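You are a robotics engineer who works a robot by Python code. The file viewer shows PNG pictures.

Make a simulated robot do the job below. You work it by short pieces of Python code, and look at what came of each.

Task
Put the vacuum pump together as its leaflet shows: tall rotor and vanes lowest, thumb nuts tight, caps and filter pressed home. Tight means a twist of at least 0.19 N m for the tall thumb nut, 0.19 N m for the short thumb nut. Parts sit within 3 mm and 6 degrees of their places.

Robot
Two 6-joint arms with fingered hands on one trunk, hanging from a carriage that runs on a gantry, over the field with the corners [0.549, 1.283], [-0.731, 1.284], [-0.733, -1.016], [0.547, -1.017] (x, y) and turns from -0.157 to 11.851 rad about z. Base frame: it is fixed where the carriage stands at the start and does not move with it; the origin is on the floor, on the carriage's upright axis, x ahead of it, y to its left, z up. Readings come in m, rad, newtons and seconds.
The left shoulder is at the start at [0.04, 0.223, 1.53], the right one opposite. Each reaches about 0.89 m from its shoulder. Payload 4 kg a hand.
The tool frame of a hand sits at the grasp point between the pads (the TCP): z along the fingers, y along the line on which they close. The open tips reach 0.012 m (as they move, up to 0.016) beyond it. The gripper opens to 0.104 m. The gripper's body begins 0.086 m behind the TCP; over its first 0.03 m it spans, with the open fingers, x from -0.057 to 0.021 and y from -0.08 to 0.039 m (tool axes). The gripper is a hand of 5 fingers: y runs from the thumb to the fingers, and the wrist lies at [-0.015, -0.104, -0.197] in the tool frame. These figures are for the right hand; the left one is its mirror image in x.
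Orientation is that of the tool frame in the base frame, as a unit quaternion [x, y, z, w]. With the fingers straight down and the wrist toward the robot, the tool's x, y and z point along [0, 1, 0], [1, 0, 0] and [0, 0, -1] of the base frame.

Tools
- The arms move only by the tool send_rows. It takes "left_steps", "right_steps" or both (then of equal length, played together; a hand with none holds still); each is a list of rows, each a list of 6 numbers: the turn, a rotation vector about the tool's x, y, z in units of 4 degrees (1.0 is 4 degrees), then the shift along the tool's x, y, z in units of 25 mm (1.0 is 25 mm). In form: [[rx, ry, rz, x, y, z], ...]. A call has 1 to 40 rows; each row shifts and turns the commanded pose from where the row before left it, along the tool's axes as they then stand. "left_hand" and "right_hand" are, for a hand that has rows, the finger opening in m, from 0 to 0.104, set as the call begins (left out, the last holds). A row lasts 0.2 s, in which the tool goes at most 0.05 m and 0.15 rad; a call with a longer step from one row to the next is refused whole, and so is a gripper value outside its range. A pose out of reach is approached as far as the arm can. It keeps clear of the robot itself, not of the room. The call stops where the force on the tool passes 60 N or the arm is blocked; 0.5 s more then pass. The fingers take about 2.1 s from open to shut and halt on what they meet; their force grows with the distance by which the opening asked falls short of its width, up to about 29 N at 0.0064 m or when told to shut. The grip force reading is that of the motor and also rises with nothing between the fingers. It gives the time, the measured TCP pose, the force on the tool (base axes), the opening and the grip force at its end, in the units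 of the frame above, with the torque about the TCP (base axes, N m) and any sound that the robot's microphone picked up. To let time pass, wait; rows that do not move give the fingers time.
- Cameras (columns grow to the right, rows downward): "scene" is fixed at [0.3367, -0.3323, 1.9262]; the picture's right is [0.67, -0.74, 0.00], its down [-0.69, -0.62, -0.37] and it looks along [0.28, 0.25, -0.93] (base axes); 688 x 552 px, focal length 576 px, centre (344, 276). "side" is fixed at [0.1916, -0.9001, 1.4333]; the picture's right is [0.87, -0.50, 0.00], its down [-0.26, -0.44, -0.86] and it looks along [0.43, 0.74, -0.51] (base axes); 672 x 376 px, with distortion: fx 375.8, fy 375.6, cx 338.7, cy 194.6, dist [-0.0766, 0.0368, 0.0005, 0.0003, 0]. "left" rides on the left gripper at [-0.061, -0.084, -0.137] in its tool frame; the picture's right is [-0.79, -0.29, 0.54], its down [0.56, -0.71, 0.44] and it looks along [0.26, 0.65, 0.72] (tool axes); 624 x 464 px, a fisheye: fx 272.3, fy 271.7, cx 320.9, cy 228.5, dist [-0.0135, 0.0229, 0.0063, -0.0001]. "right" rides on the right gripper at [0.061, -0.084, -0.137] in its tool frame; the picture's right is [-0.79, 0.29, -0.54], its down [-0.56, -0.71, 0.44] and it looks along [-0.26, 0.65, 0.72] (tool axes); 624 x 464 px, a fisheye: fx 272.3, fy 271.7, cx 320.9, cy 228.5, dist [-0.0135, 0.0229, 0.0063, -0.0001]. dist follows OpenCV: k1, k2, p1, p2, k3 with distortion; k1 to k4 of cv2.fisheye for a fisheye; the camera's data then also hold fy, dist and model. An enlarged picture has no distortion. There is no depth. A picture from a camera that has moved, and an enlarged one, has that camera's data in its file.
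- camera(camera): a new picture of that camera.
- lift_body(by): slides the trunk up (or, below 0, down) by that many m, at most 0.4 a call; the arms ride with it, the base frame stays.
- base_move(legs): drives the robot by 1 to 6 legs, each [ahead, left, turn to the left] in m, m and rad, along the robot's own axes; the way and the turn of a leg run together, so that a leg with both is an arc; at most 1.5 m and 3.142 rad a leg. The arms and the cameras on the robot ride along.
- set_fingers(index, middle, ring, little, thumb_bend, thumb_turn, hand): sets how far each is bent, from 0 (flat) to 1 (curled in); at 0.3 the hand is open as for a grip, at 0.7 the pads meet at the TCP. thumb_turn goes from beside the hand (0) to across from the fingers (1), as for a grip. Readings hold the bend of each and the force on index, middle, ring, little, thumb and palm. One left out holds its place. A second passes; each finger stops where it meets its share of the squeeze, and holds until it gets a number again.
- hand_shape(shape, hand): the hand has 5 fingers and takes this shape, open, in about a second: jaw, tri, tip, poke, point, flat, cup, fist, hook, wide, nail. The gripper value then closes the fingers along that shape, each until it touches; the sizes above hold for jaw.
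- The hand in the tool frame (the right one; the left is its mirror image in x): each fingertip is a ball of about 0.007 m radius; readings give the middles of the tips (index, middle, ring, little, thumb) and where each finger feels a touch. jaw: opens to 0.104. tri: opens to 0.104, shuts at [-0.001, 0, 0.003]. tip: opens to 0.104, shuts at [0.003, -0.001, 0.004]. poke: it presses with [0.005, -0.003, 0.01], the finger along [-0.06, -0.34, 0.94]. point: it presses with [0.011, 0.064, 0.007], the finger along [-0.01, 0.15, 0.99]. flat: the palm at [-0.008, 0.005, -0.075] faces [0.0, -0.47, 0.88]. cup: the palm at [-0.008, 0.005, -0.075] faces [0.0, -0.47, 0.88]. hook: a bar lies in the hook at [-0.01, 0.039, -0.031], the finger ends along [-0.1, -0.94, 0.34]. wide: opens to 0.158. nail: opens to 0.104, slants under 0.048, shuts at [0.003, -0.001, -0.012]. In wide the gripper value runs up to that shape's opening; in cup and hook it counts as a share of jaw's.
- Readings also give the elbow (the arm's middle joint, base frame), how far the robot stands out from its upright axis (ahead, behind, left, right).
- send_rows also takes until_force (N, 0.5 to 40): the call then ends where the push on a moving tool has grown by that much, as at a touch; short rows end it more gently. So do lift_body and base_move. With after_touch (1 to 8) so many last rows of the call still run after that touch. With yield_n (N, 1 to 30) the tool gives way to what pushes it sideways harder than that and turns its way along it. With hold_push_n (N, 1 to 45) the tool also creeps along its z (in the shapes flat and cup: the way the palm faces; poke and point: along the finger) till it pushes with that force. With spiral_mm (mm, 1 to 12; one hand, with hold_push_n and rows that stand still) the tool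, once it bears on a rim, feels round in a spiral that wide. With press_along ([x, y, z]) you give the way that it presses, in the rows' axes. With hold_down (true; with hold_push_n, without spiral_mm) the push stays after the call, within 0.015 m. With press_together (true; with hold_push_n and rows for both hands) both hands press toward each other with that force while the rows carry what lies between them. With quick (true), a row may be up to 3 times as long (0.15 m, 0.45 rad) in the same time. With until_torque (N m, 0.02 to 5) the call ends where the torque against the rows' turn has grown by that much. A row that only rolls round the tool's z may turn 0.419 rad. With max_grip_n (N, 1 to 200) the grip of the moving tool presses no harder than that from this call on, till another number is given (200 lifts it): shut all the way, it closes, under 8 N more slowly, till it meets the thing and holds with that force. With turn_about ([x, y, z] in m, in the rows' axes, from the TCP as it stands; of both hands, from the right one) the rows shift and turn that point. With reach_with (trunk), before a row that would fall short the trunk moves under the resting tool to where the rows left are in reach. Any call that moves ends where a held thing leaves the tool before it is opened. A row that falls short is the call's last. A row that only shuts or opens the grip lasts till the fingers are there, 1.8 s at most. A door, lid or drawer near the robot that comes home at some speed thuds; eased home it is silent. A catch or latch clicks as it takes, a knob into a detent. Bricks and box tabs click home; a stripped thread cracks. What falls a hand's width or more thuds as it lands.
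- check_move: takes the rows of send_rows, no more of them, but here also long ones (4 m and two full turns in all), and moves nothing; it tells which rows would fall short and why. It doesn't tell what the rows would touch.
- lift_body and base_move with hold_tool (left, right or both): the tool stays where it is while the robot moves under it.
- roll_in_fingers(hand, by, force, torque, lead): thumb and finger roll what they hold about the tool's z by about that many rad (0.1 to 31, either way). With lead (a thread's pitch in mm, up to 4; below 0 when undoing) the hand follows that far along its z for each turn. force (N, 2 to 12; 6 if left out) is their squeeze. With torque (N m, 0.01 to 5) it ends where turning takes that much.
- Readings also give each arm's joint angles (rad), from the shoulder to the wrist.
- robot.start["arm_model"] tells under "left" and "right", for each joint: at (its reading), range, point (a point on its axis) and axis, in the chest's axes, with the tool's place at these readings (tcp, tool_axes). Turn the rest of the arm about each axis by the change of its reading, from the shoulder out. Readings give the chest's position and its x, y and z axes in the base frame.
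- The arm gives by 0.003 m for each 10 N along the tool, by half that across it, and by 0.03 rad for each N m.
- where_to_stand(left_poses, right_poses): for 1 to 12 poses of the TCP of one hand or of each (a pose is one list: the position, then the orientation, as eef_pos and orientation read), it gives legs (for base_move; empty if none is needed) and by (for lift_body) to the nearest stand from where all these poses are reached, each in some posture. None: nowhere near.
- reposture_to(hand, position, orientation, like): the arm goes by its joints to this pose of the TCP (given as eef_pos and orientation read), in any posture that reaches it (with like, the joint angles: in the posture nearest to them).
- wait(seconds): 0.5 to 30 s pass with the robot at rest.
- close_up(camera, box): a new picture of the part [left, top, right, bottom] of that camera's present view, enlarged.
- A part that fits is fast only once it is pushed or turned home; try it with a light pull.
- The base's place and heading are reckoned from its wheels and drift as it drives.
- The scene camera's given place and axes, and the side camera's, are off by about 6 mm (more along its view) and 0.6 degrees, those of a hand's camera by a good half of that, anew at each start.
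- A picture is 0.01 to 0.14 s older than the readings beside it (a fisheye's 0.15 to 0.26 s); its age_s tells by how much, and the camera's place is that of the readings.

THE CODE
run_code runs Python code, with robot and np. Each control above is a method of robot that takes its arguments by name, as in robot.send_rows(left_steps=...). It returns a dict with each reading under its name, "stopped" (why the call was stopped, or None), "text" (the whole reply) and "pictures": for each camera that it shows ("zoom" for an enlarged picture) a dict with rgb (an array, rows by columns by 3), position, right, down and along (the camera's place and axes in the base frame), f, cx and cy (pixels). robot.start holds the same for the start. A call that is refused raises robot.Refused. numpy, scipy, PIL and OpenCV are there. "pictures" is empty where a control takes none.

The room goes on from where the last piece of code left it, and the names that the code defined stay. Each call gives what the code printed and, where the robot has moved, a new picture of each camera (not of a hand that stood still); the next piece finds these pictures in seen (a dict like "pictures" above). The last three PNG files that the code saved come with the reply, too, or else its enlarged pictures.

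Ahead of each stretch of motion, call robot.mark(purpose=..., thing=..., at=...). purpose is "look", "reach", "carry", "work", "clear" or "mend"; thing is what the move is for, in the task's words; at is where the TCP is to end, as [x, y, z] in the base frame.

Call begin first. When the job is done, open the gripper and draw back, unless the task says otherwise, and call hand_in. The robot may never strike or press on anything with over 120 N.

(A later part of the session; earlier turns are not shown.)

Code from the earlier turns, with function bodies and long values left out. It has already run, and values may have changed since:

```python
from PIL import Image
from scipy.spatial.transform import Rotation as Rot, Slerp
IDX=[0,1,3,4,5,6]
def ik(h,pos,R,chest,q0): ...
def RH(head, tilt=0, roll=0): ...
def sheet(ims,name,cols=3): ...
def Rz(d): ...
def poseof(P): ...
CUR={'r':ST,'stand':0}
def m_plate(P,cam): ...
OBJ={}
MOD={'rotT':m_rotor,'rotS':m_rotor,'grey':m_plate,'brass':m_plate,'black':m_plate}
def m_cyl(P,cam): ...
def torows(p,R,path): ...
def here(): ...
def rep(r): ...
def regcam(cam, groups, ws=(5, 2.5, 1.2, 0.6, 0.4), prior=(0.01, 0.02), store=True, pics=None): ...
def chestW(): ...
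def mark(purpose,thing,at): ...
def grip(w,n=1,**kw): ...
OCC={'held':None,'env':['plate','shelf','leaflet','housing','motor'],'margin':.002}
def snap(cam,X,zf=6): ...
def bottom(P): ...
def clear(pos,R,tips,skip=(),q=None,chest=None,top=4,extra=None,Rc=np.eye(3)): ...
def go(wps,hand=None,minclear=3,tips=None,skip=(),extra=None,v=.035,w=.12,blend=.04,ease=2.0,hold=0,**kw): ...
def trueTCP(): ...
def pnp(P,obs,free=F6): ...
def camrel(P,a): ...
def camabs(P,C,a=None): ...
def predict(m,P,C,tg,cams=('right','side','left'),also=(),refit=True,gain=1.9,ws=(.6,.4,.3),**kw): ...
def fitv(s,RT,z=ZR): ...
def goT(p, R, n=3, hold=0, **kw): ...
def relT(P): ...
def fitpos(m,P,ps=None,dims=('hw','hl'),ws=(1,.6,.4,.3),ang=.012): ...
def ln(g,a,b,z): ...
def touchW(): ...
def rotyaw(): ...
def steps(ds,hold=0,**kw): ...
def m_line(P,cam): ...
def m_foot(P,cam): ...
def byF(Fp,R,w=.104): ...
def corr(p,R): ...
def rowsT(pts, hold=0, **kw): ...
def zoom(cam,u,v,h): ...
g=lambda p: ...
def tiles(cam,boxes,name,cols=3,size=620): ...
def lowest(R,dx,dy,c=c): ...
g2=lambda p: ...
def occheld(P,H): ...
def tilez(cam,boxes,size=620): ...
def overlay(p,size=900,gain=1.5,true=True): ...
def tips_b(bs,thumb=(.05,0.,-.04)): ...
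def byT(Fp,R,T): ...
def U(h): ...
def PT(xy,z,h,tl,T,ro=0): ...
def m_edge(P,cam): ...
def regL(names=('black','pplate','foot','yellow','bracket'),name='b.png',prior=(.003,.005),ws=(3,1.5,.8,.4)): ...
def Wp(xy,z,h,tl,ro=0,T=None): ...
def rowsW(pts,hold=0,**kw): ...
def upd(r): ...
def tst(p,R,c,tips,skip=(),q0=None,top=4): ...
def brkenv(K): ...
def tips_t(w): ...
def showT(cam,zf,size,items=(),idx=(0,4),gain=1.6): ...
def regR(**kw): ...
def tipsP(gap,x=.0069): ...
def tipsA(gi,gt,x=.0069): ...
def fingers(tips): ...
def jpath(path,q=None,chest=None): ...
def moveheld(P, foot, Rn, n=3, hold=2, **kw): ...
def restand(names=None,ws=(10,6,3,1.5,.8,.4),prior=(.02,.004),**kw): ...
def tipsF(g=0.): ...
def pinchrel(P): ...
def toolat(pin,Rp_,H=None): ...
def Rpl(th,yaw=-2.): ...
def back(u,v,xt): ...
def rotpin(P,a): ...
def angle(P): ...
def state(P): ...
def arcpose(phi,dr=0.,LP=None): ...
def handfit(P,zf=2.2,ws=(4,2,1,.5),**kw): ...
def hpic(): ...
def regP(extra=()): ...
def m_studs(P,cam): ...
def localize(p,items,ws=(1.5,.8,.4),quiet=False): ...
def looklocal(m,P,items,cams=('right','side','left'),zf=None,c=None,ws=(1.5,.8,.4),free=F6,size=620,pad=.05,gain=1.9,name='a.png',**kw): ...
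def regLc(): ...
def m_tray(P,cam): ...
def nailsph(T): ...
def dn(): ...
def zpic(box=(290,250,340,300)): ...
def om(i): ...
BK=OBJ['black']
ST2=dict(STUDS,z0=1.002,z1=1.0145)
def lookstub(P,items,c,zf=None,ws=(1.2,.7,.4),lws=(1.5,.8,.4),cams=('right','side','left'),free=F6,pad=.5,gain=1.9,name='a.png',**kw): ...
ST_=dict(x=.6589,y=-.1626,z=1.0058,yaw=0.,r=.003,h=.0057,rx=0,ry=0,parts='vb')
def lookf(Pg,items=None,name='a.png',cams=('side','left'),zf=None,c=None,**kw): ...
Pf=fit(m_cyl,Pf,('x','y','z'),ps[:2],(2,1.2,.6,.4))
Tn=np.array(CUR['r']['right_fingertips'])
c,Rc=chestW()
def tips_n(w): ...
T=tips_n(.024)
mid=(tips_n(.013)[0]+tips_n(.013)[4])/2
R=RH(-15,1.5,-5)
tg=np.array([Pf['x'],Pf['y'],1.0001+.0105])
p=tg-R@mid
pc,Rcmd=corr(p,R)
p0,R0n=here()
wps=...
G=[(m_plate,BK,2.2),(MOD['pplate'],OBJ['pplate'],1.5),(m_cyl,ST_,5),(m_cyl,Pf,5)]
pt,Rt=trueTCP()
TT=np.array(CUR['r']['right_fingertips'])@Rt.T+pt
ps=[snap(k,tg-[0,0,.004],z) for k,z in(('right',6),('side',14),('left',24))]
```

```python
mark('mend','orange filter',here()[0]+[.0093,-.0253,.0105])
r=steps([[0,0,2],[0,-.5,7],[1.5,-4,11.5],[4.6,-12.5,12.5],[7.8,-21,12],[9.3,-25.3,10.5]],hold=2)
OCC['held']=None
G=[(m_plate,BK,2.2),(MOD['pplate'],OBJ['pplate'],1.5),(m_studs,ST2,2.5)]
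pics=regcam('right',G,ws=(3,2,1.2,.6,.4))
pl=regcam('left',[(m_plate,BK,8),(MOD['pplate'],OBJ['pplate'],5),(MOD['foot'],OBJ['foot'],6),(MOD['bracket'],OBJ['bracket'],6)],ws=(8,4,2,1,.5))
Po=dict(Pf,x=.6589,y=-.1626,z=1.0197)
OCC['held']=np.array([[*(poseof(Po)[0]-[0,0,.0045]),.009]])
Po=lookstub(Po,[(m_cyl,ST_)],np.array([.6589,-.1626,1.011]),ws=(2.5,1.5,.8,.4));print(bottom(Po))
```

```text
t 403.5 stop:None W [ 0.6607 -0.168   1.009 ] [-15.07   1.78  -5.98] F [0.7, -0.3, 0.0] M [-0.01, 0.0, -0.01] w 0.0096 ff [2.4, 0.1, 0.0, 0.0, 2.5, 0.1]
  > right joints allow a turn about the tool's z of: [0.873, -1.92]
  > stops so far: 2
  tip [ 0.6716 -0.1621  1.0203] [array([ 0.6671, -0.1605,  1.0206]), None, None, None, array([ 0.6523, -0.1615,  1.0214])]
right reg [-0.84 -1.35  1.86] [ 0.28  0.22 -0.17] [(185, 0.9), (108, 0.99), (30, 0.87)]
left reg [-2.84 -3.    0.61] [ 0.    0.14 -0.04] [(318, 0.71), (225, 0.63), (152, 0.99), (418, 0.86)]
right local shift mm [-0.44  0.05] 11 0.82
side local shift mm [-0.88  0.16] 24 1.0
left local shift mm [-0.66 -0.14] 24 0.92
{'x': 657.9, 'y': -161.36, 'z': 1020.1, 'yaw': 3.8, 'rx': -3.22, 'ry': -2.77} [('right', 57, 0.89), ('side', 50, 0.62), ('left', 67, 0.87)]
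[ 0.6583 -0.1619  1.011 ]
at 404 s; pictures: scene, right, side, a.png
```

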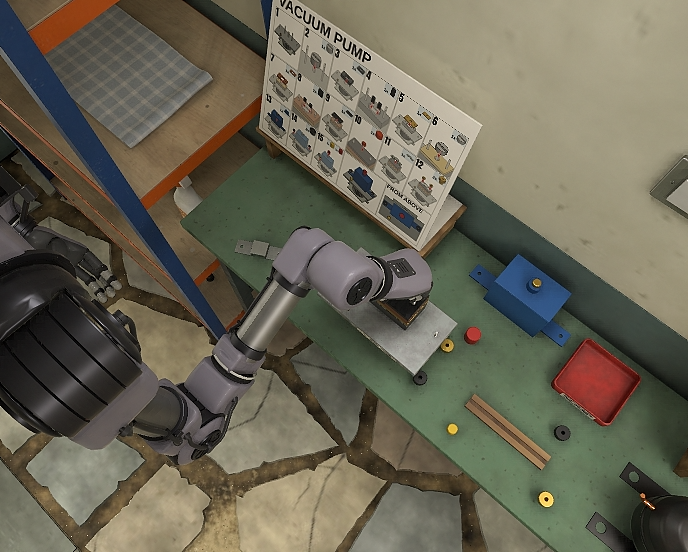

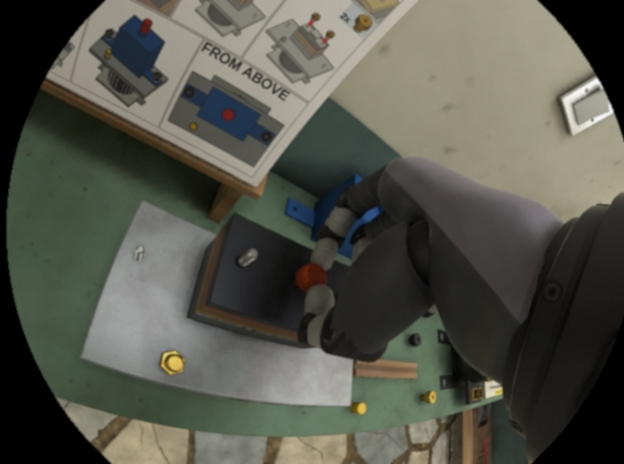

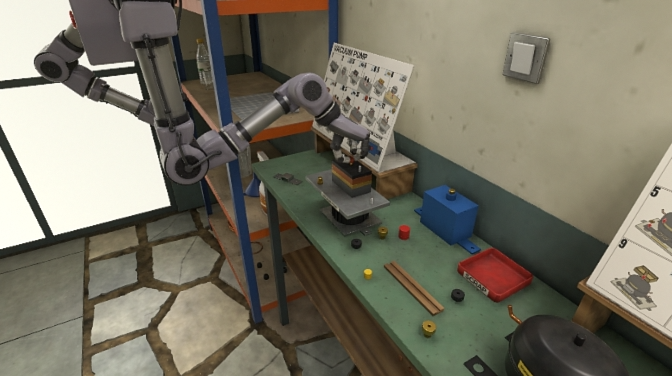

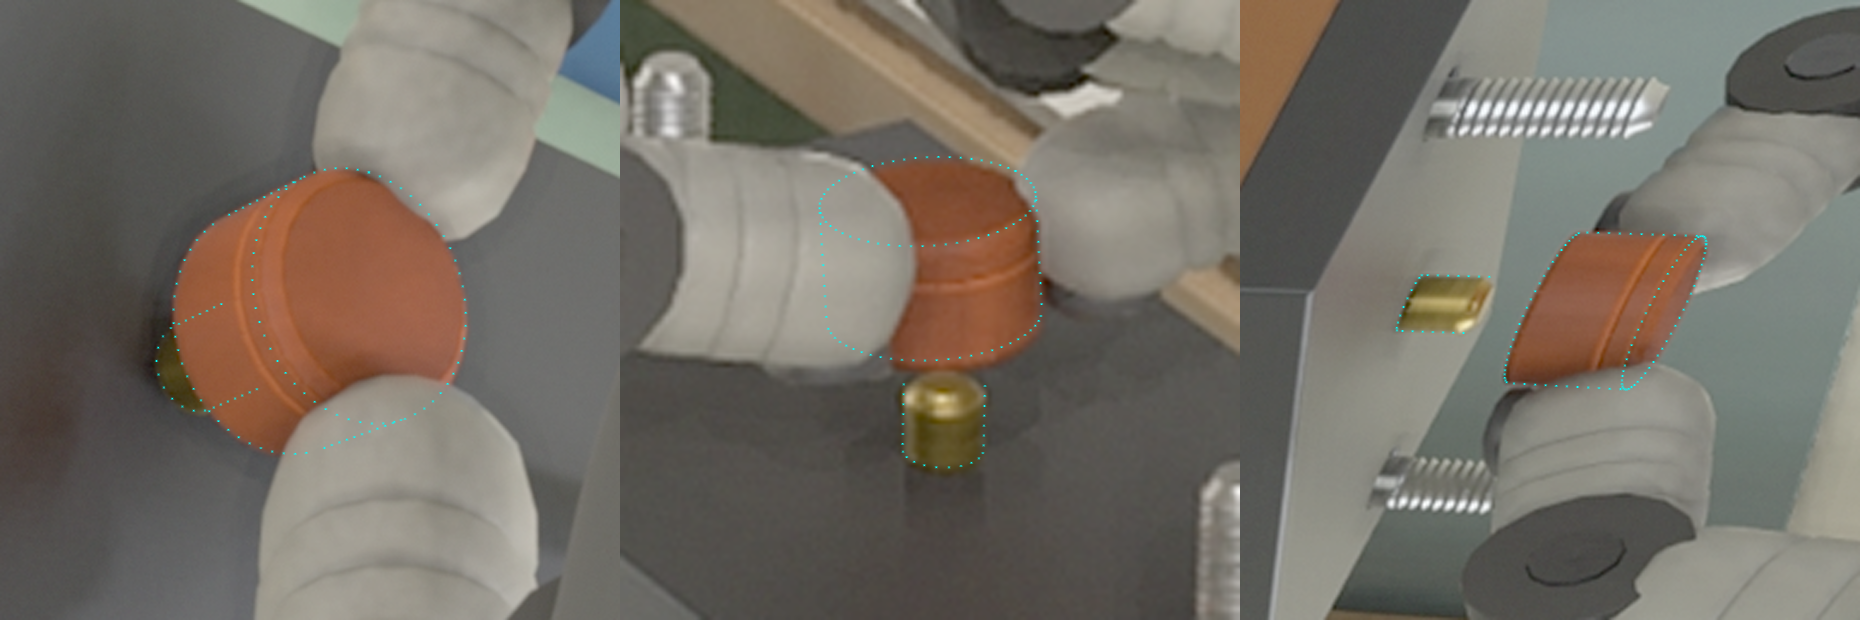

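```python
t,R=poseof(Po);Rn=Rz(np.degrees(Po['yaw']));D=Rot.from_rotvec(.7*Rot.from_matrix(Rn@R.T).as_rotvec()).as_matrix();p0,R0n=here();b=bottom(Po)
R1=D@R0n;tgt=np.array([.6588,-.1627,1.0080]);p1=tgt+D@(p0-b)
sl=Slerp([0,1],Rot.from_matrix([R0n,R1]))
pts=[(p0+(p1-p0)*np.array([.7,.7,.4]),sl(.7).as_matrix()),(p1+[0,0,.0005],R1)]+[(p1-[0,0,z],R1) for z in (.0005,.0015,.0027,.004,.0052,.0064)]
mark('mend','orange filter',p1-[0,0,.0064])
r=upd(robot.send_rows(right_steps=torows(p0,R0n,pts)+[[0.]*6],until_force=4));rep(r);print((here()[0]-p0)*1000,(p1-p0)*1000)
def tri(c,z=(6,14,24),cams=('right','side','left'),name='a.png',gain=1.9):
    ps=[snap(k,np.array(c),zz) for k,zz in zip(cams,z)]
    sheet([Image.fromarray((255*(p['rgb']/255.)**(1/gain)).astype(np.uint8)).resize((620,int(620*p['rgb'].shape[0]/p['rgb'].shape[1]))) for p in ps],name)
tri([.6589,-.1626,1.006])
```

```text
t 405.6 stop:None W [ 0.6609 -0.1698  1.0002] [-15.25  -0.31  -4.38] F [0.9, 0.1, 1.0] M [0.03, 0.01, 0.0] w 0.0098 ff [3.1, 0.0, 0.1, 0.0, 2.0, 0.0]
  > right joints allow a turn about the tool's z of: [1.571, -1.92]
  > stops so far: 2
[ 0.2019 -1.7998 -8.8   ] [ 0.3913 -0.7434 -3.2835]
at 406 s; pictures: scene, right, side, a.png
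```

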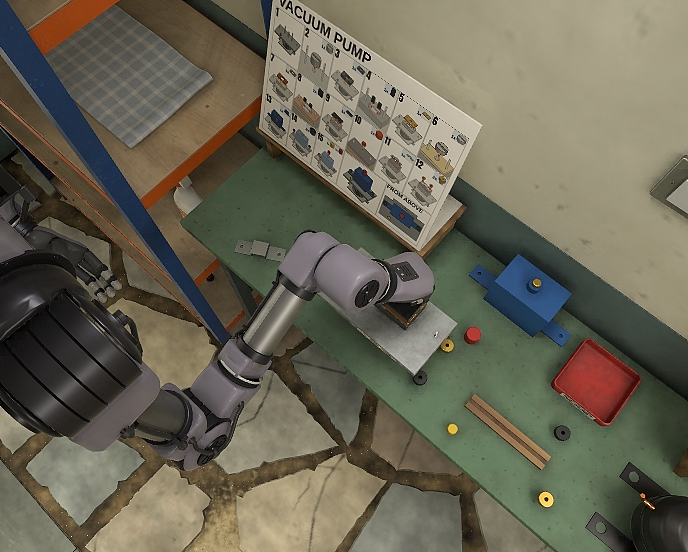

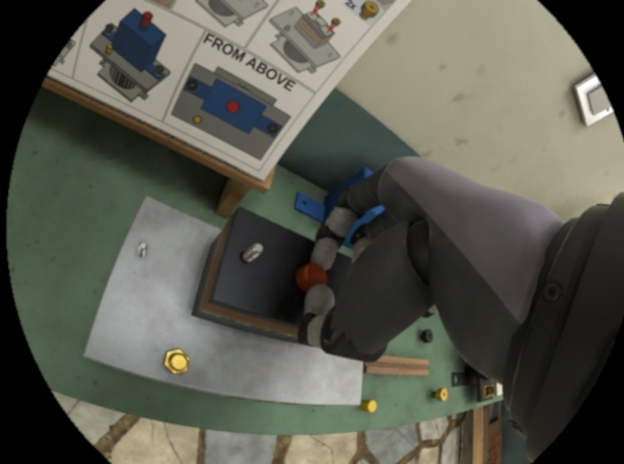

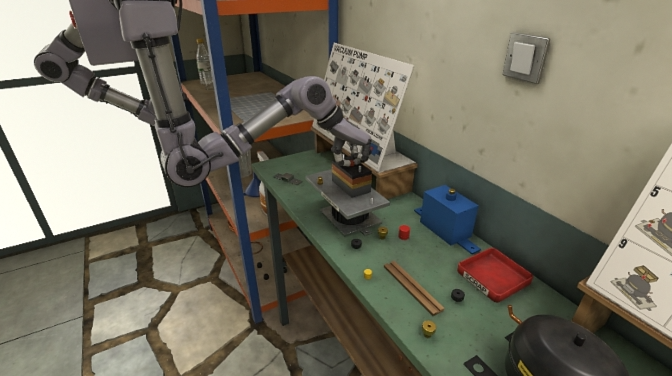

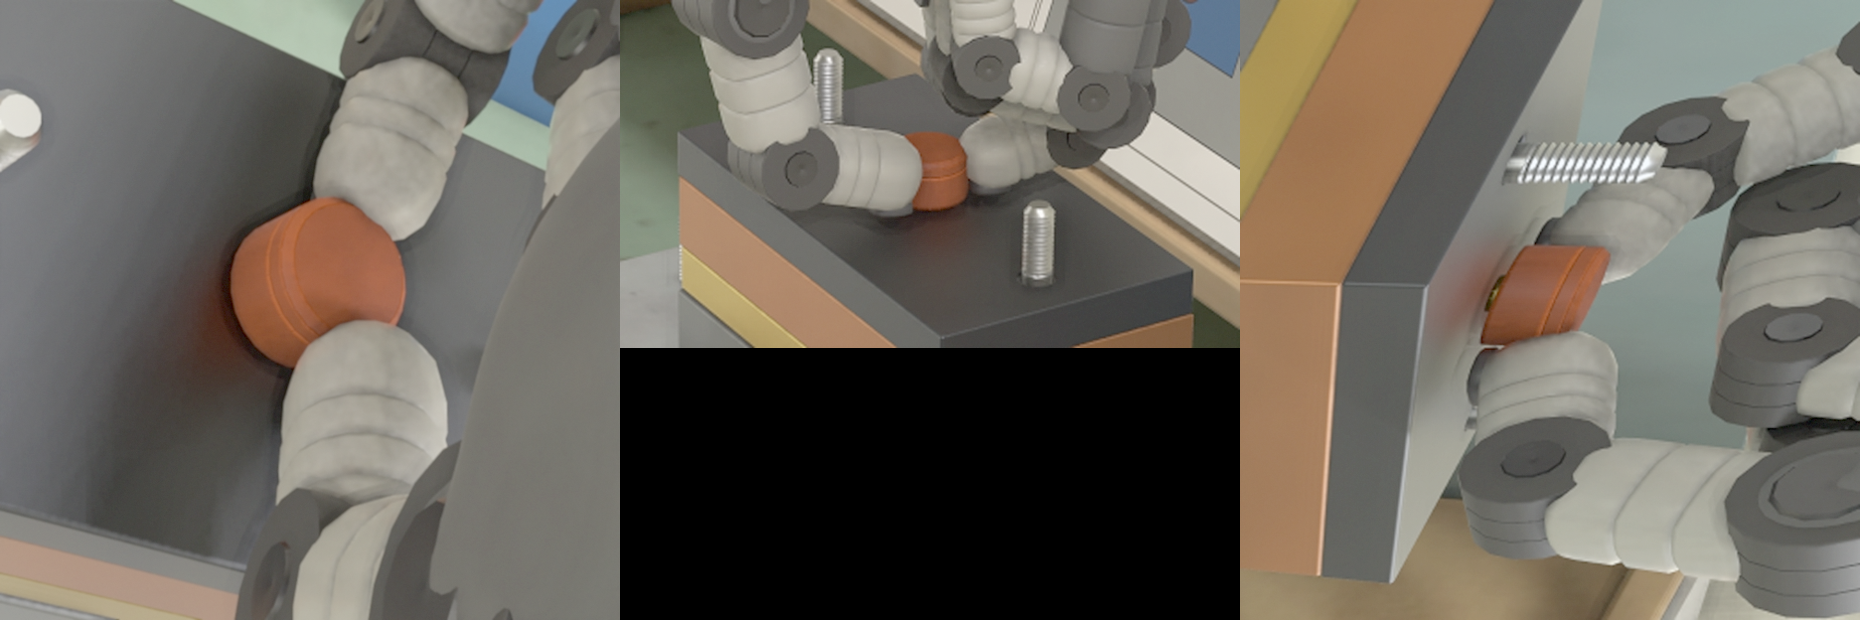

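```python
mark('work','orange filter',here()[0]+[0,0,.010])
r=grip(.024,1,max_grip_n=200)
r=steps([[0,0,3],[0,0,8],[0,0,12]])
tri([.6589,-.1626,1.008])
```

```text
t 407.1 stop:None W [ 0.6608 -0.1698  1.0002] [-15.25  -0.31  -4.38] F [-0.7, -0.7, 0.7] M [0.01, 0.02, 0.01] w 0.0242 ff [0.1, 0.0, 0.1, 0.0, 0.1, 0.0]
  > right joints allow a turn about the tool's z of: [1.571, -1.92]
  > stops so far: 2
  tips [[0.008, 0.0176, -0.0112], [-0.0103, -0.0042, -0.0475], [-0.0261, -0.0067, -0.0554], [-0.0422, -0.0095, -0.0617], [-0.0003, -0.0199, -0.0131]] grip 0.1 bend [0.71, 0.93, 0.95, 0.96, 0.5, 1.0]
t 408.2 stop:None W [ 0.6602 -0.1714  1.0109] [-15.24  -0.22  -4.45] F [-1.0, 0.4, -0.5] M [0.0, 0.0, 0.02] w 0.0242 ff [0.1, 0.1, 0.1, 0.0, 0.1, 0.1]
  > right joints allow a turn about the tool's z of: [1.571, -1.92]
  > stops so far: 2
  tip [ 0.6795 -0.1675  1.0214] None
at 408 s; pictures: scene, right, side, a.png
```

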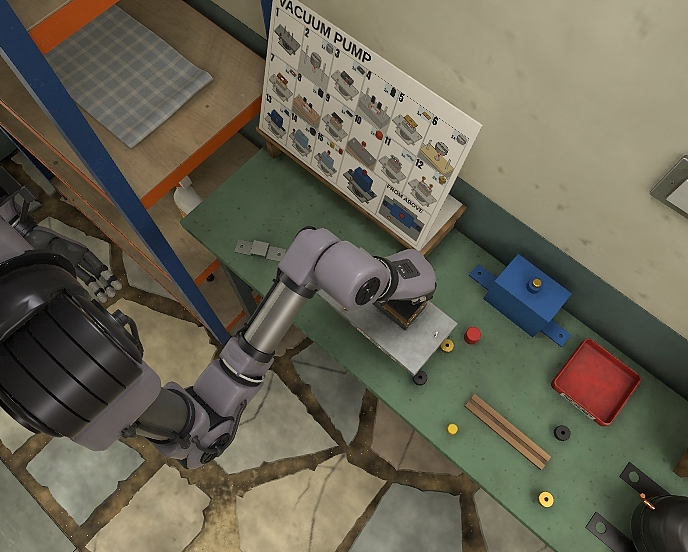

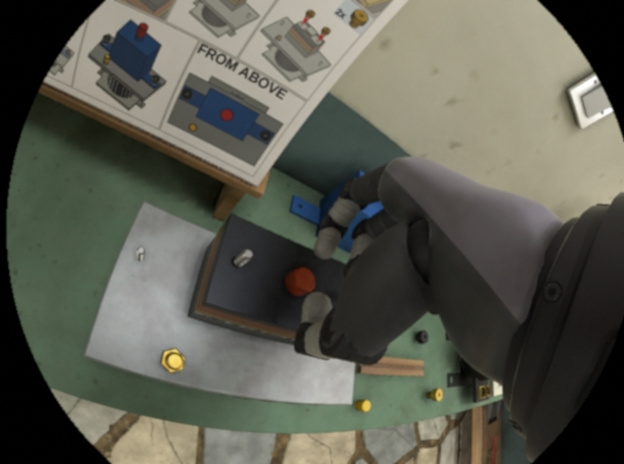

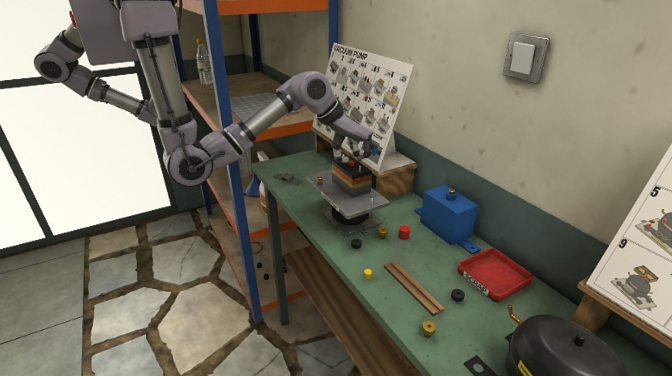

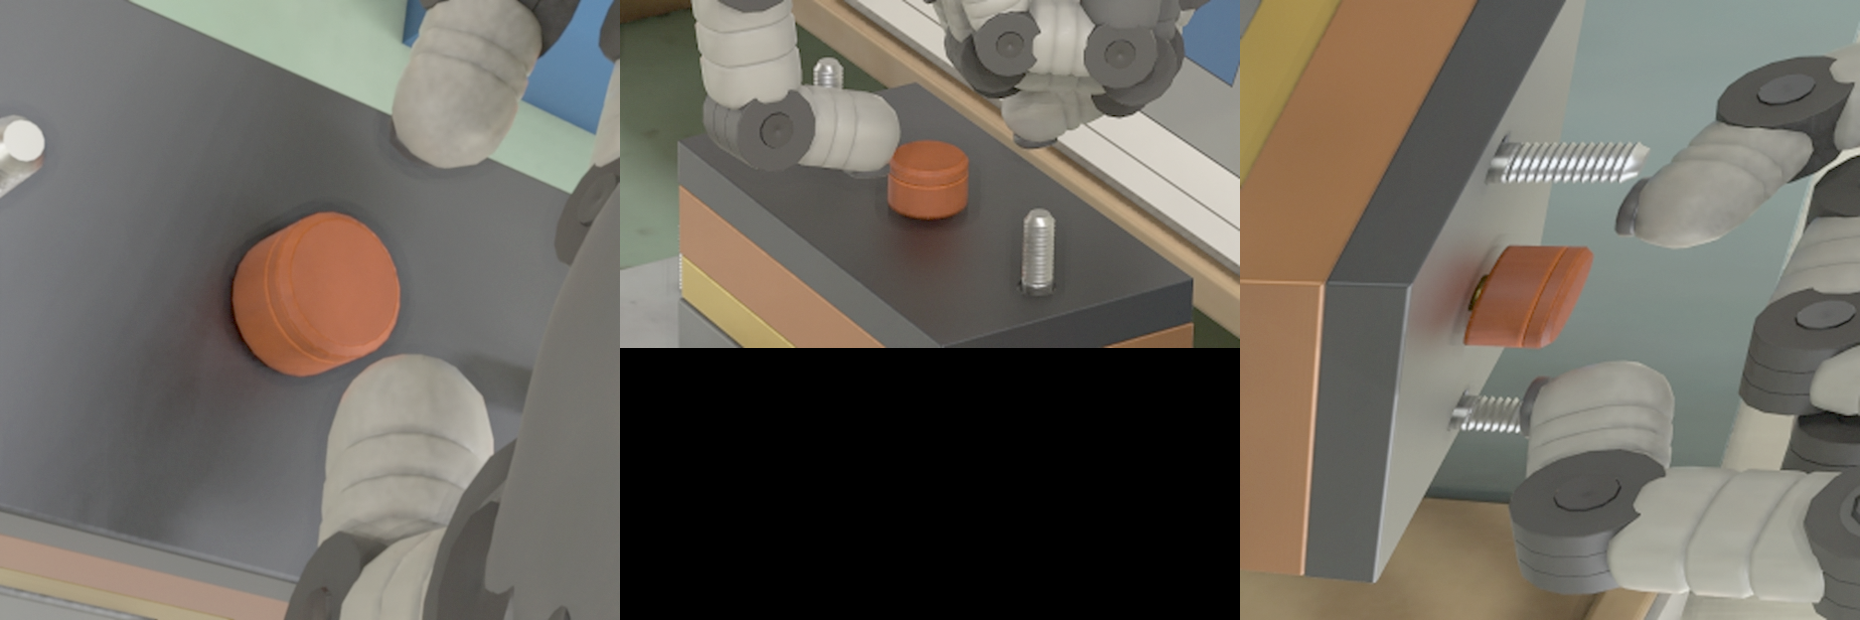

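```python
OCC['held']=None
pics=regcam('right',G,ws=(3,2,1.2,.6,.4))
pl=regcam('left',[(m_plate,BK,8),(MOD['pplate'],OBJ['pplate'],5),(MOD['foot'],OBJ['foot'],6),(MOD['bracket'],OBJ['bracket'],6)],ws=(8,4,2,1,.5))
Pg=lookf(dict(Po,x=.6589,y=-.1626,z=1.0112,rx=0,ry=0,yaw=0),cams=('right','side','left'),name='b.png')
pt,Rt=trueTCP();m=pt+Rt@np.array([.0035,-.0024,-.013]);print('shut mid',m)
e=(np.array([Pg['x'],Pg['y']])-m[:2])*1000;print(e)
e=np.clip(e,-2,2)
r=steps([[e[0]/2,e[1]/2,0],[e[0],e[1],0]],hold=2,right_hand=0.,max_grip_n=10)
tri([.6589,-.1626,1.011])
```

```text
right reg [-1.16 -1.25  0.44] [ 0.35  0.41 -0.06] [(194, 0.81), (104, 0.99), (30, 0.77)]
left reg [-2.86 -2.45  0.67] [ 0.02  0.14 -0.04] [(313, 0.72), (226, 0.62), (153, 0.97), (418, 0.88)]
right local shift mm [-0.2   0.08] 203 0.64
side local shift mm [-0.14  0.01] 278 0.92
left local shift mm [ 0.   -0.32] 326 0.72
{'x': 658.47, 'y': -162.45, 'z': 1010.94, 'yaw': -0.15, 'rx': -1.06, 'ry': -1.13} [('right', 97, 0.72), ('side', 99, 0.85), ('left', 106, 0.74)]
foot [ 0.6586 -0.1626  1.0018]
shut mid [ 0.6588 -0.1665  1.0222]
[-0.371   4.0442]
t 410.3 stop:None W [ 0.6594 -0.1672  1.0109] [-15.25  -0.31  -4.38] F [-0.4, 0.1, -0.1] M [-0.03, -0.01, 0.02] w 0.0001 ff [0.0, 0.0, 0.0, 0.1, 0.0, 0.0]
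  > right joints allow a turn about the tool's z of: [1.571, -1.92]
  > stops so far: 2
  tip [ 0.6624 -0.1601  1.0229] None
at 410 s; pictures: scene, right, side, b.png, a.png
```

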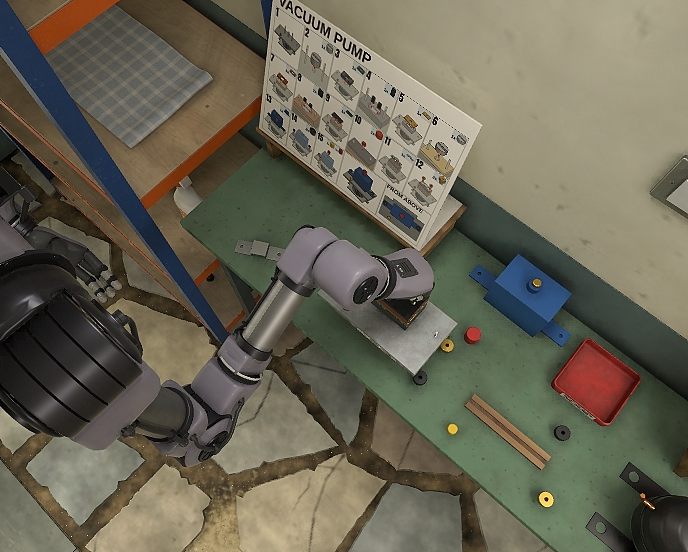

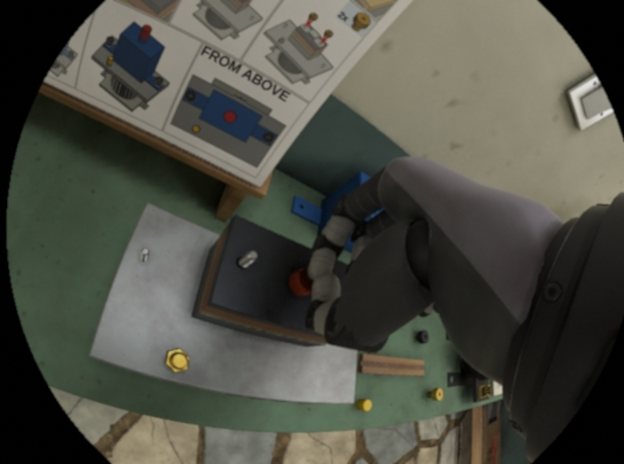

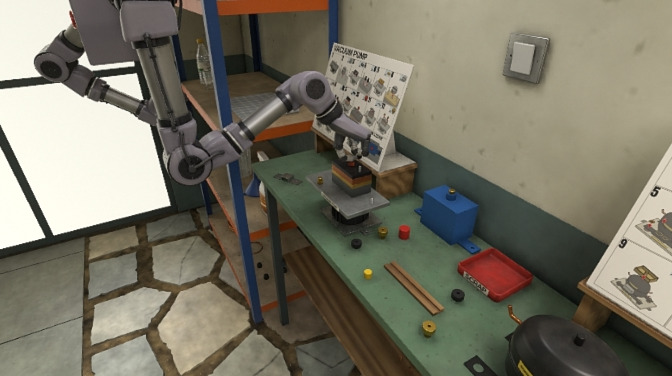

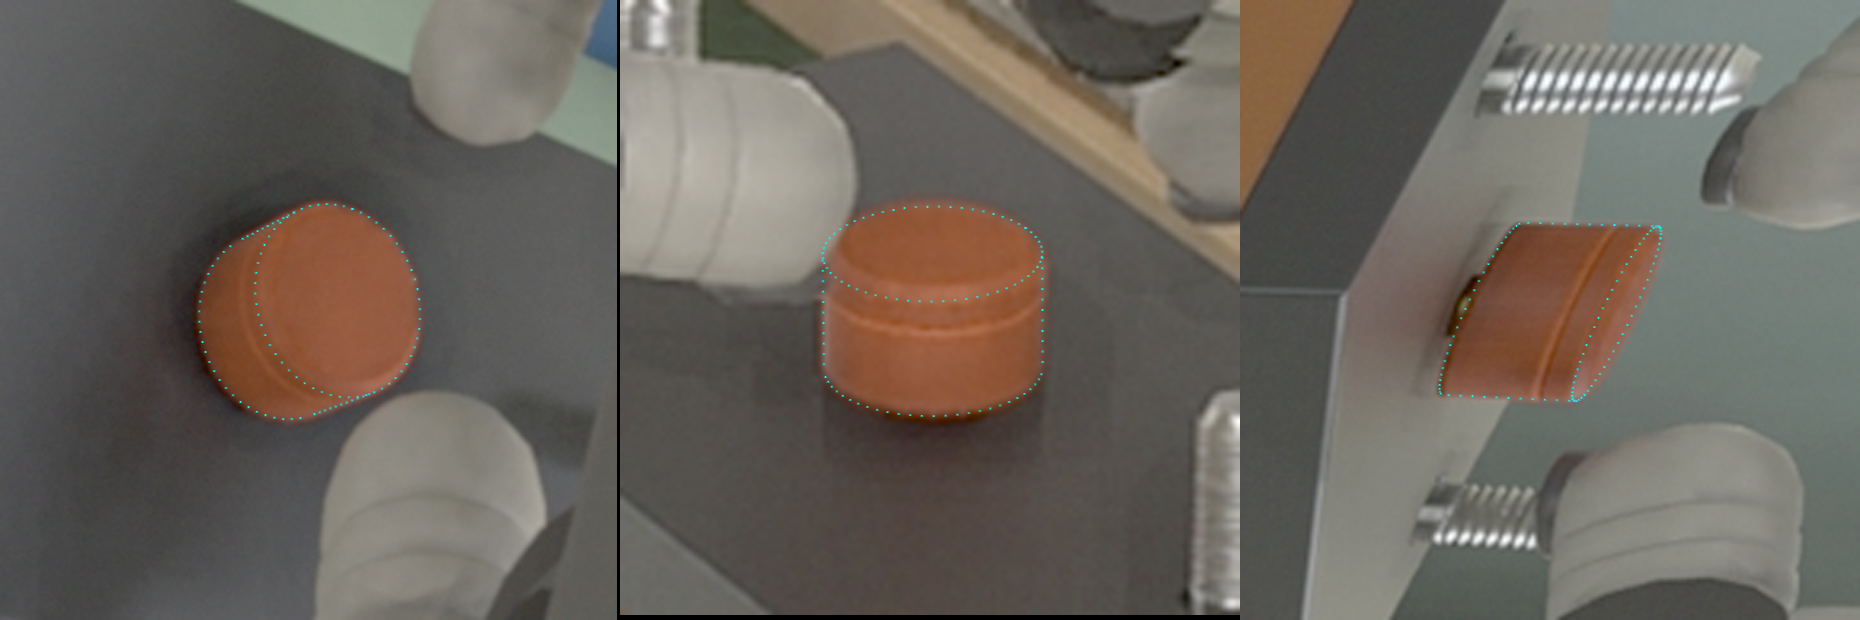

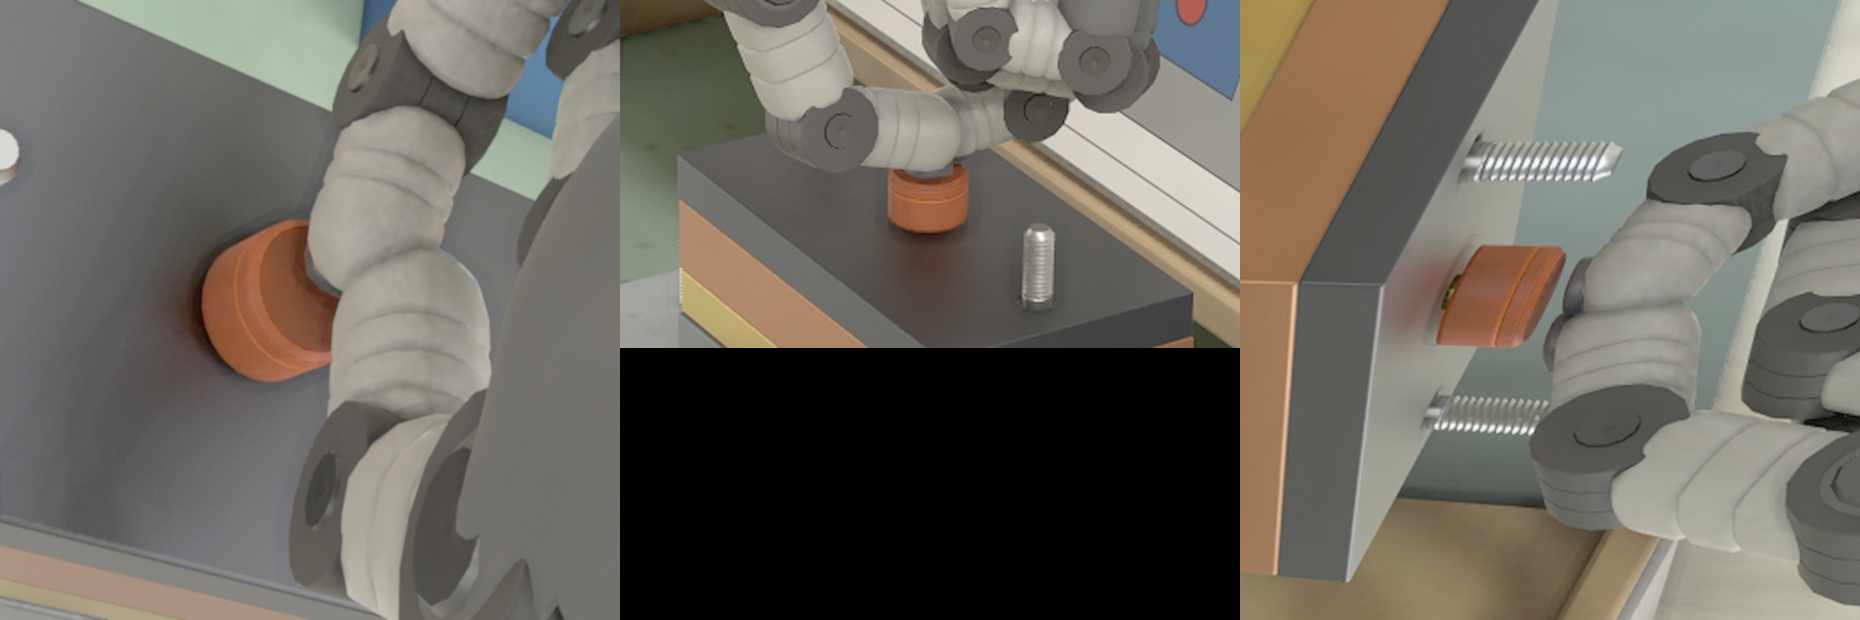

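```python
r=steps([[1.0,.3,-1.5],[1.8,.5,-3]]+[[1.8,.5,-z] for z in (4.5,6,7.5,9,10.5)],hold=2,until_force=16)
print(r['text'][-600:])
tri([.6589,-.1626,1.008])
```

```text
t 412.2 stop:None W [ 0.6642 -0.1686  1.0044] [-14.98   0.07  -4.24] F [-3.3, -0.8, 9.9] M [0.1, -0.01, -0.01] w 0.0001 ff [0.0, 0.0, 0.1, 0.0, 0.0, 0.0]
  > right joints allow a turn about the tool's z of: [1.571, -1.92]
  > heard: snap
  > stops so far: 2
  tip [ 0.6671 -0.1615  1.0165] None
 [[0.0067, 0.001, -0.0126], [-0.0102, -0.0026, -0.0592], [-0.0266, -0.004, -0.0662], [-0.0433, -0.0071, -0.0708], [-0.0007, -0.0059, -0.0135]]
right_joint angles: [-0.052, 0.059, 0.0, 2.098, -0.171, -1.436, 0.23]
right_elbow: [0.2762, -0.0869, 1.0752]
right joints allow a turn about the tool's z of: [1.571, -1.92]
trunk travel left (down, up): [-0.594, 0.206]
robot x, y, heading: [0.2219, 0.1546, 0.002]
stands out: [0.486, 0.275, 0.43, 0.384]
chest position: [0.2248, 0.1559, 1.4208]
chest axes: [[1.0, -0.0002, 0.0002], [0.0002, 1.0, -0.0004], [-0.0002, 0.0004, 1.0]]
heard: snap
stops so far: 2
at 412 s; pictures: scene, right, side, a.png
```

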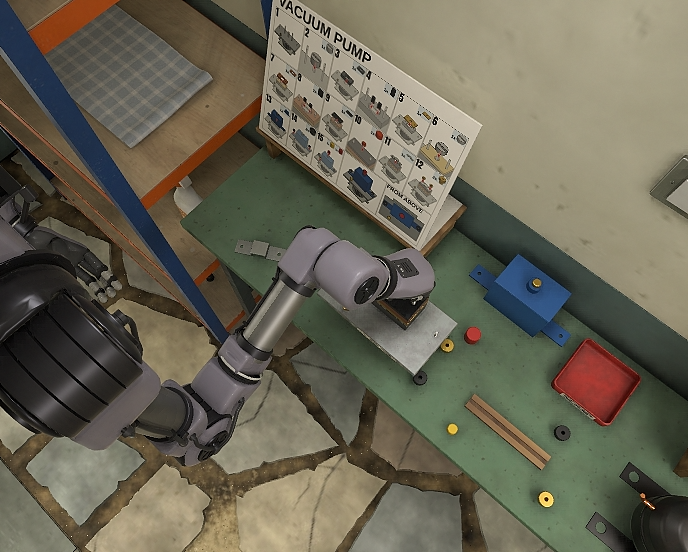

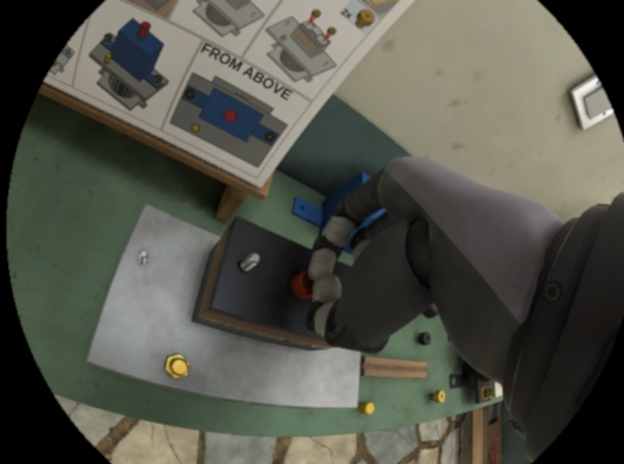

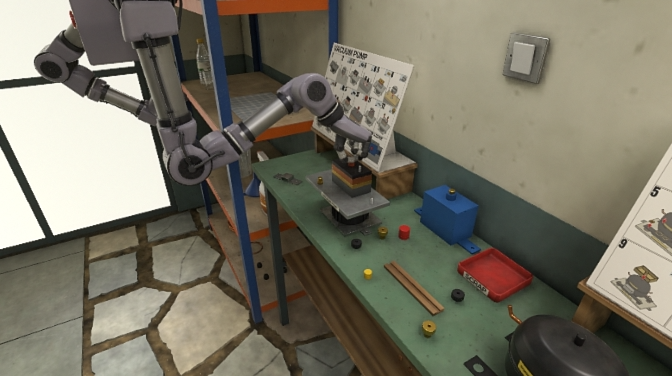

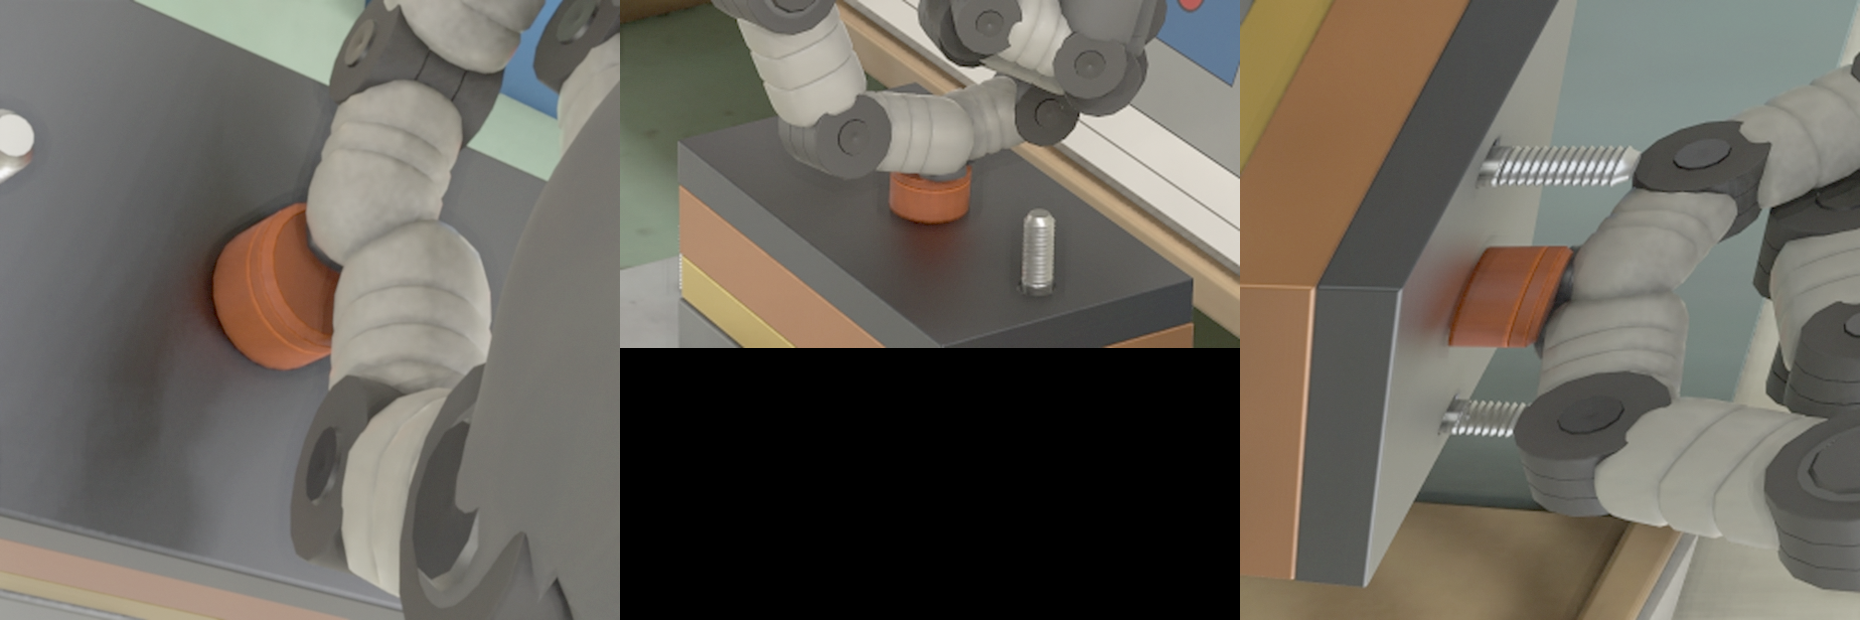

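```python
r=steps([[0,0,4],[-.5,-.5,7.5]])
r=steps([[0,0,0],[0,0,0],[0,0,-2.5],[0,-.3,-6],[0,-.5,-9]],right_hand=.024,until_force=4)
r=grip(0.0,2,max_grip_n=6)
tri([.6589,-.1626,1.006],name='b.png')
r=steps([[0,0,.7],[0,0,1.4]],hold=3);print(r.get('right_mean force'))
tri([.6589,-.1626,1.006])
```

```text
t 413.0 stop:None W [ 0.6624 -0.1672  1.0087] [-15.15  -0.15  -4.35] F [0.2, -0.1, 0.1] M [0.01, 0.0, 0.0] w 0.0001 ff [0.0, 0.1, 0.1, 0.0, 0.1, 0.1]
  > right joints allow a turn about the tool's z of: [1.571, -1.92]
  > stops so far: 2
  tip [ 0.6654 -0.1601  1.0208] None
t 414.9 stop:None W [ 0.6617 -0.1676  0.9999] [-15.08  -0.16  -4.36] F [-0.1, 0.4, -0.3] M [0.03, 0.0, -0.02] w 0.024 ff [0.1, 0.1, 0.0, 0.1, 0.0, 0.0]
  > right joints allow a turn about the tool's z of: [1.571, -1.92]
  > stops so far: 2
  tip [ 0.6824 -0.1637  1.0118] None
t 416.6 stop:None W [ 0.6617 -0.1678  1.0008] [-15.15  -0.15  -4.35] F [-0.5, -0.8, 1.2] M [0.06, 0.02, 0.02] w 0.01 ff [4.5, 0.1, 0.0, 0.1, 4.8, 0.0]
  > right joints allow a turn about the tool's z of: [1.571, -1.92]
  > stops so far: 2
  tips [[0.0074, 0.0086, -0.0126], [-0.0102, -0.003, -0.0556], [-0.0266, -0.0066, -0.0625], [-0.0413, -0.0101, -0.0679], [-0.0002, -0.0143, -0.0128]] grip 6.0 bend [0.75, 0.98, 1.0, 1.0, 0.5, 1.0]
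t 417.8 stop:None W [ 0.6612 -0.169   1.0013] [-15.08  -0.16  -4.36] F [-1.7, 1.0, 1.6] M [-0.02, -0.04, 0.03] w 0.0096 ff [3.7, 0.0, 0.0, 0.0, 5.6, 0.1]
  > right joints allow a turn about the tool's z of: [1.571, -1.92]
  > stops so far: 2
  tip [ 0.6721 -0.1633  1.0126] [array([ 0.6679, -0.1622,  1.0108]), None, None, None, array([ 0.652 , -0.1624,  1.0114])]
[-1.46, 0.63, 1.21]
at 418 s; pictures: scene, right, side, b.png, a.png
```

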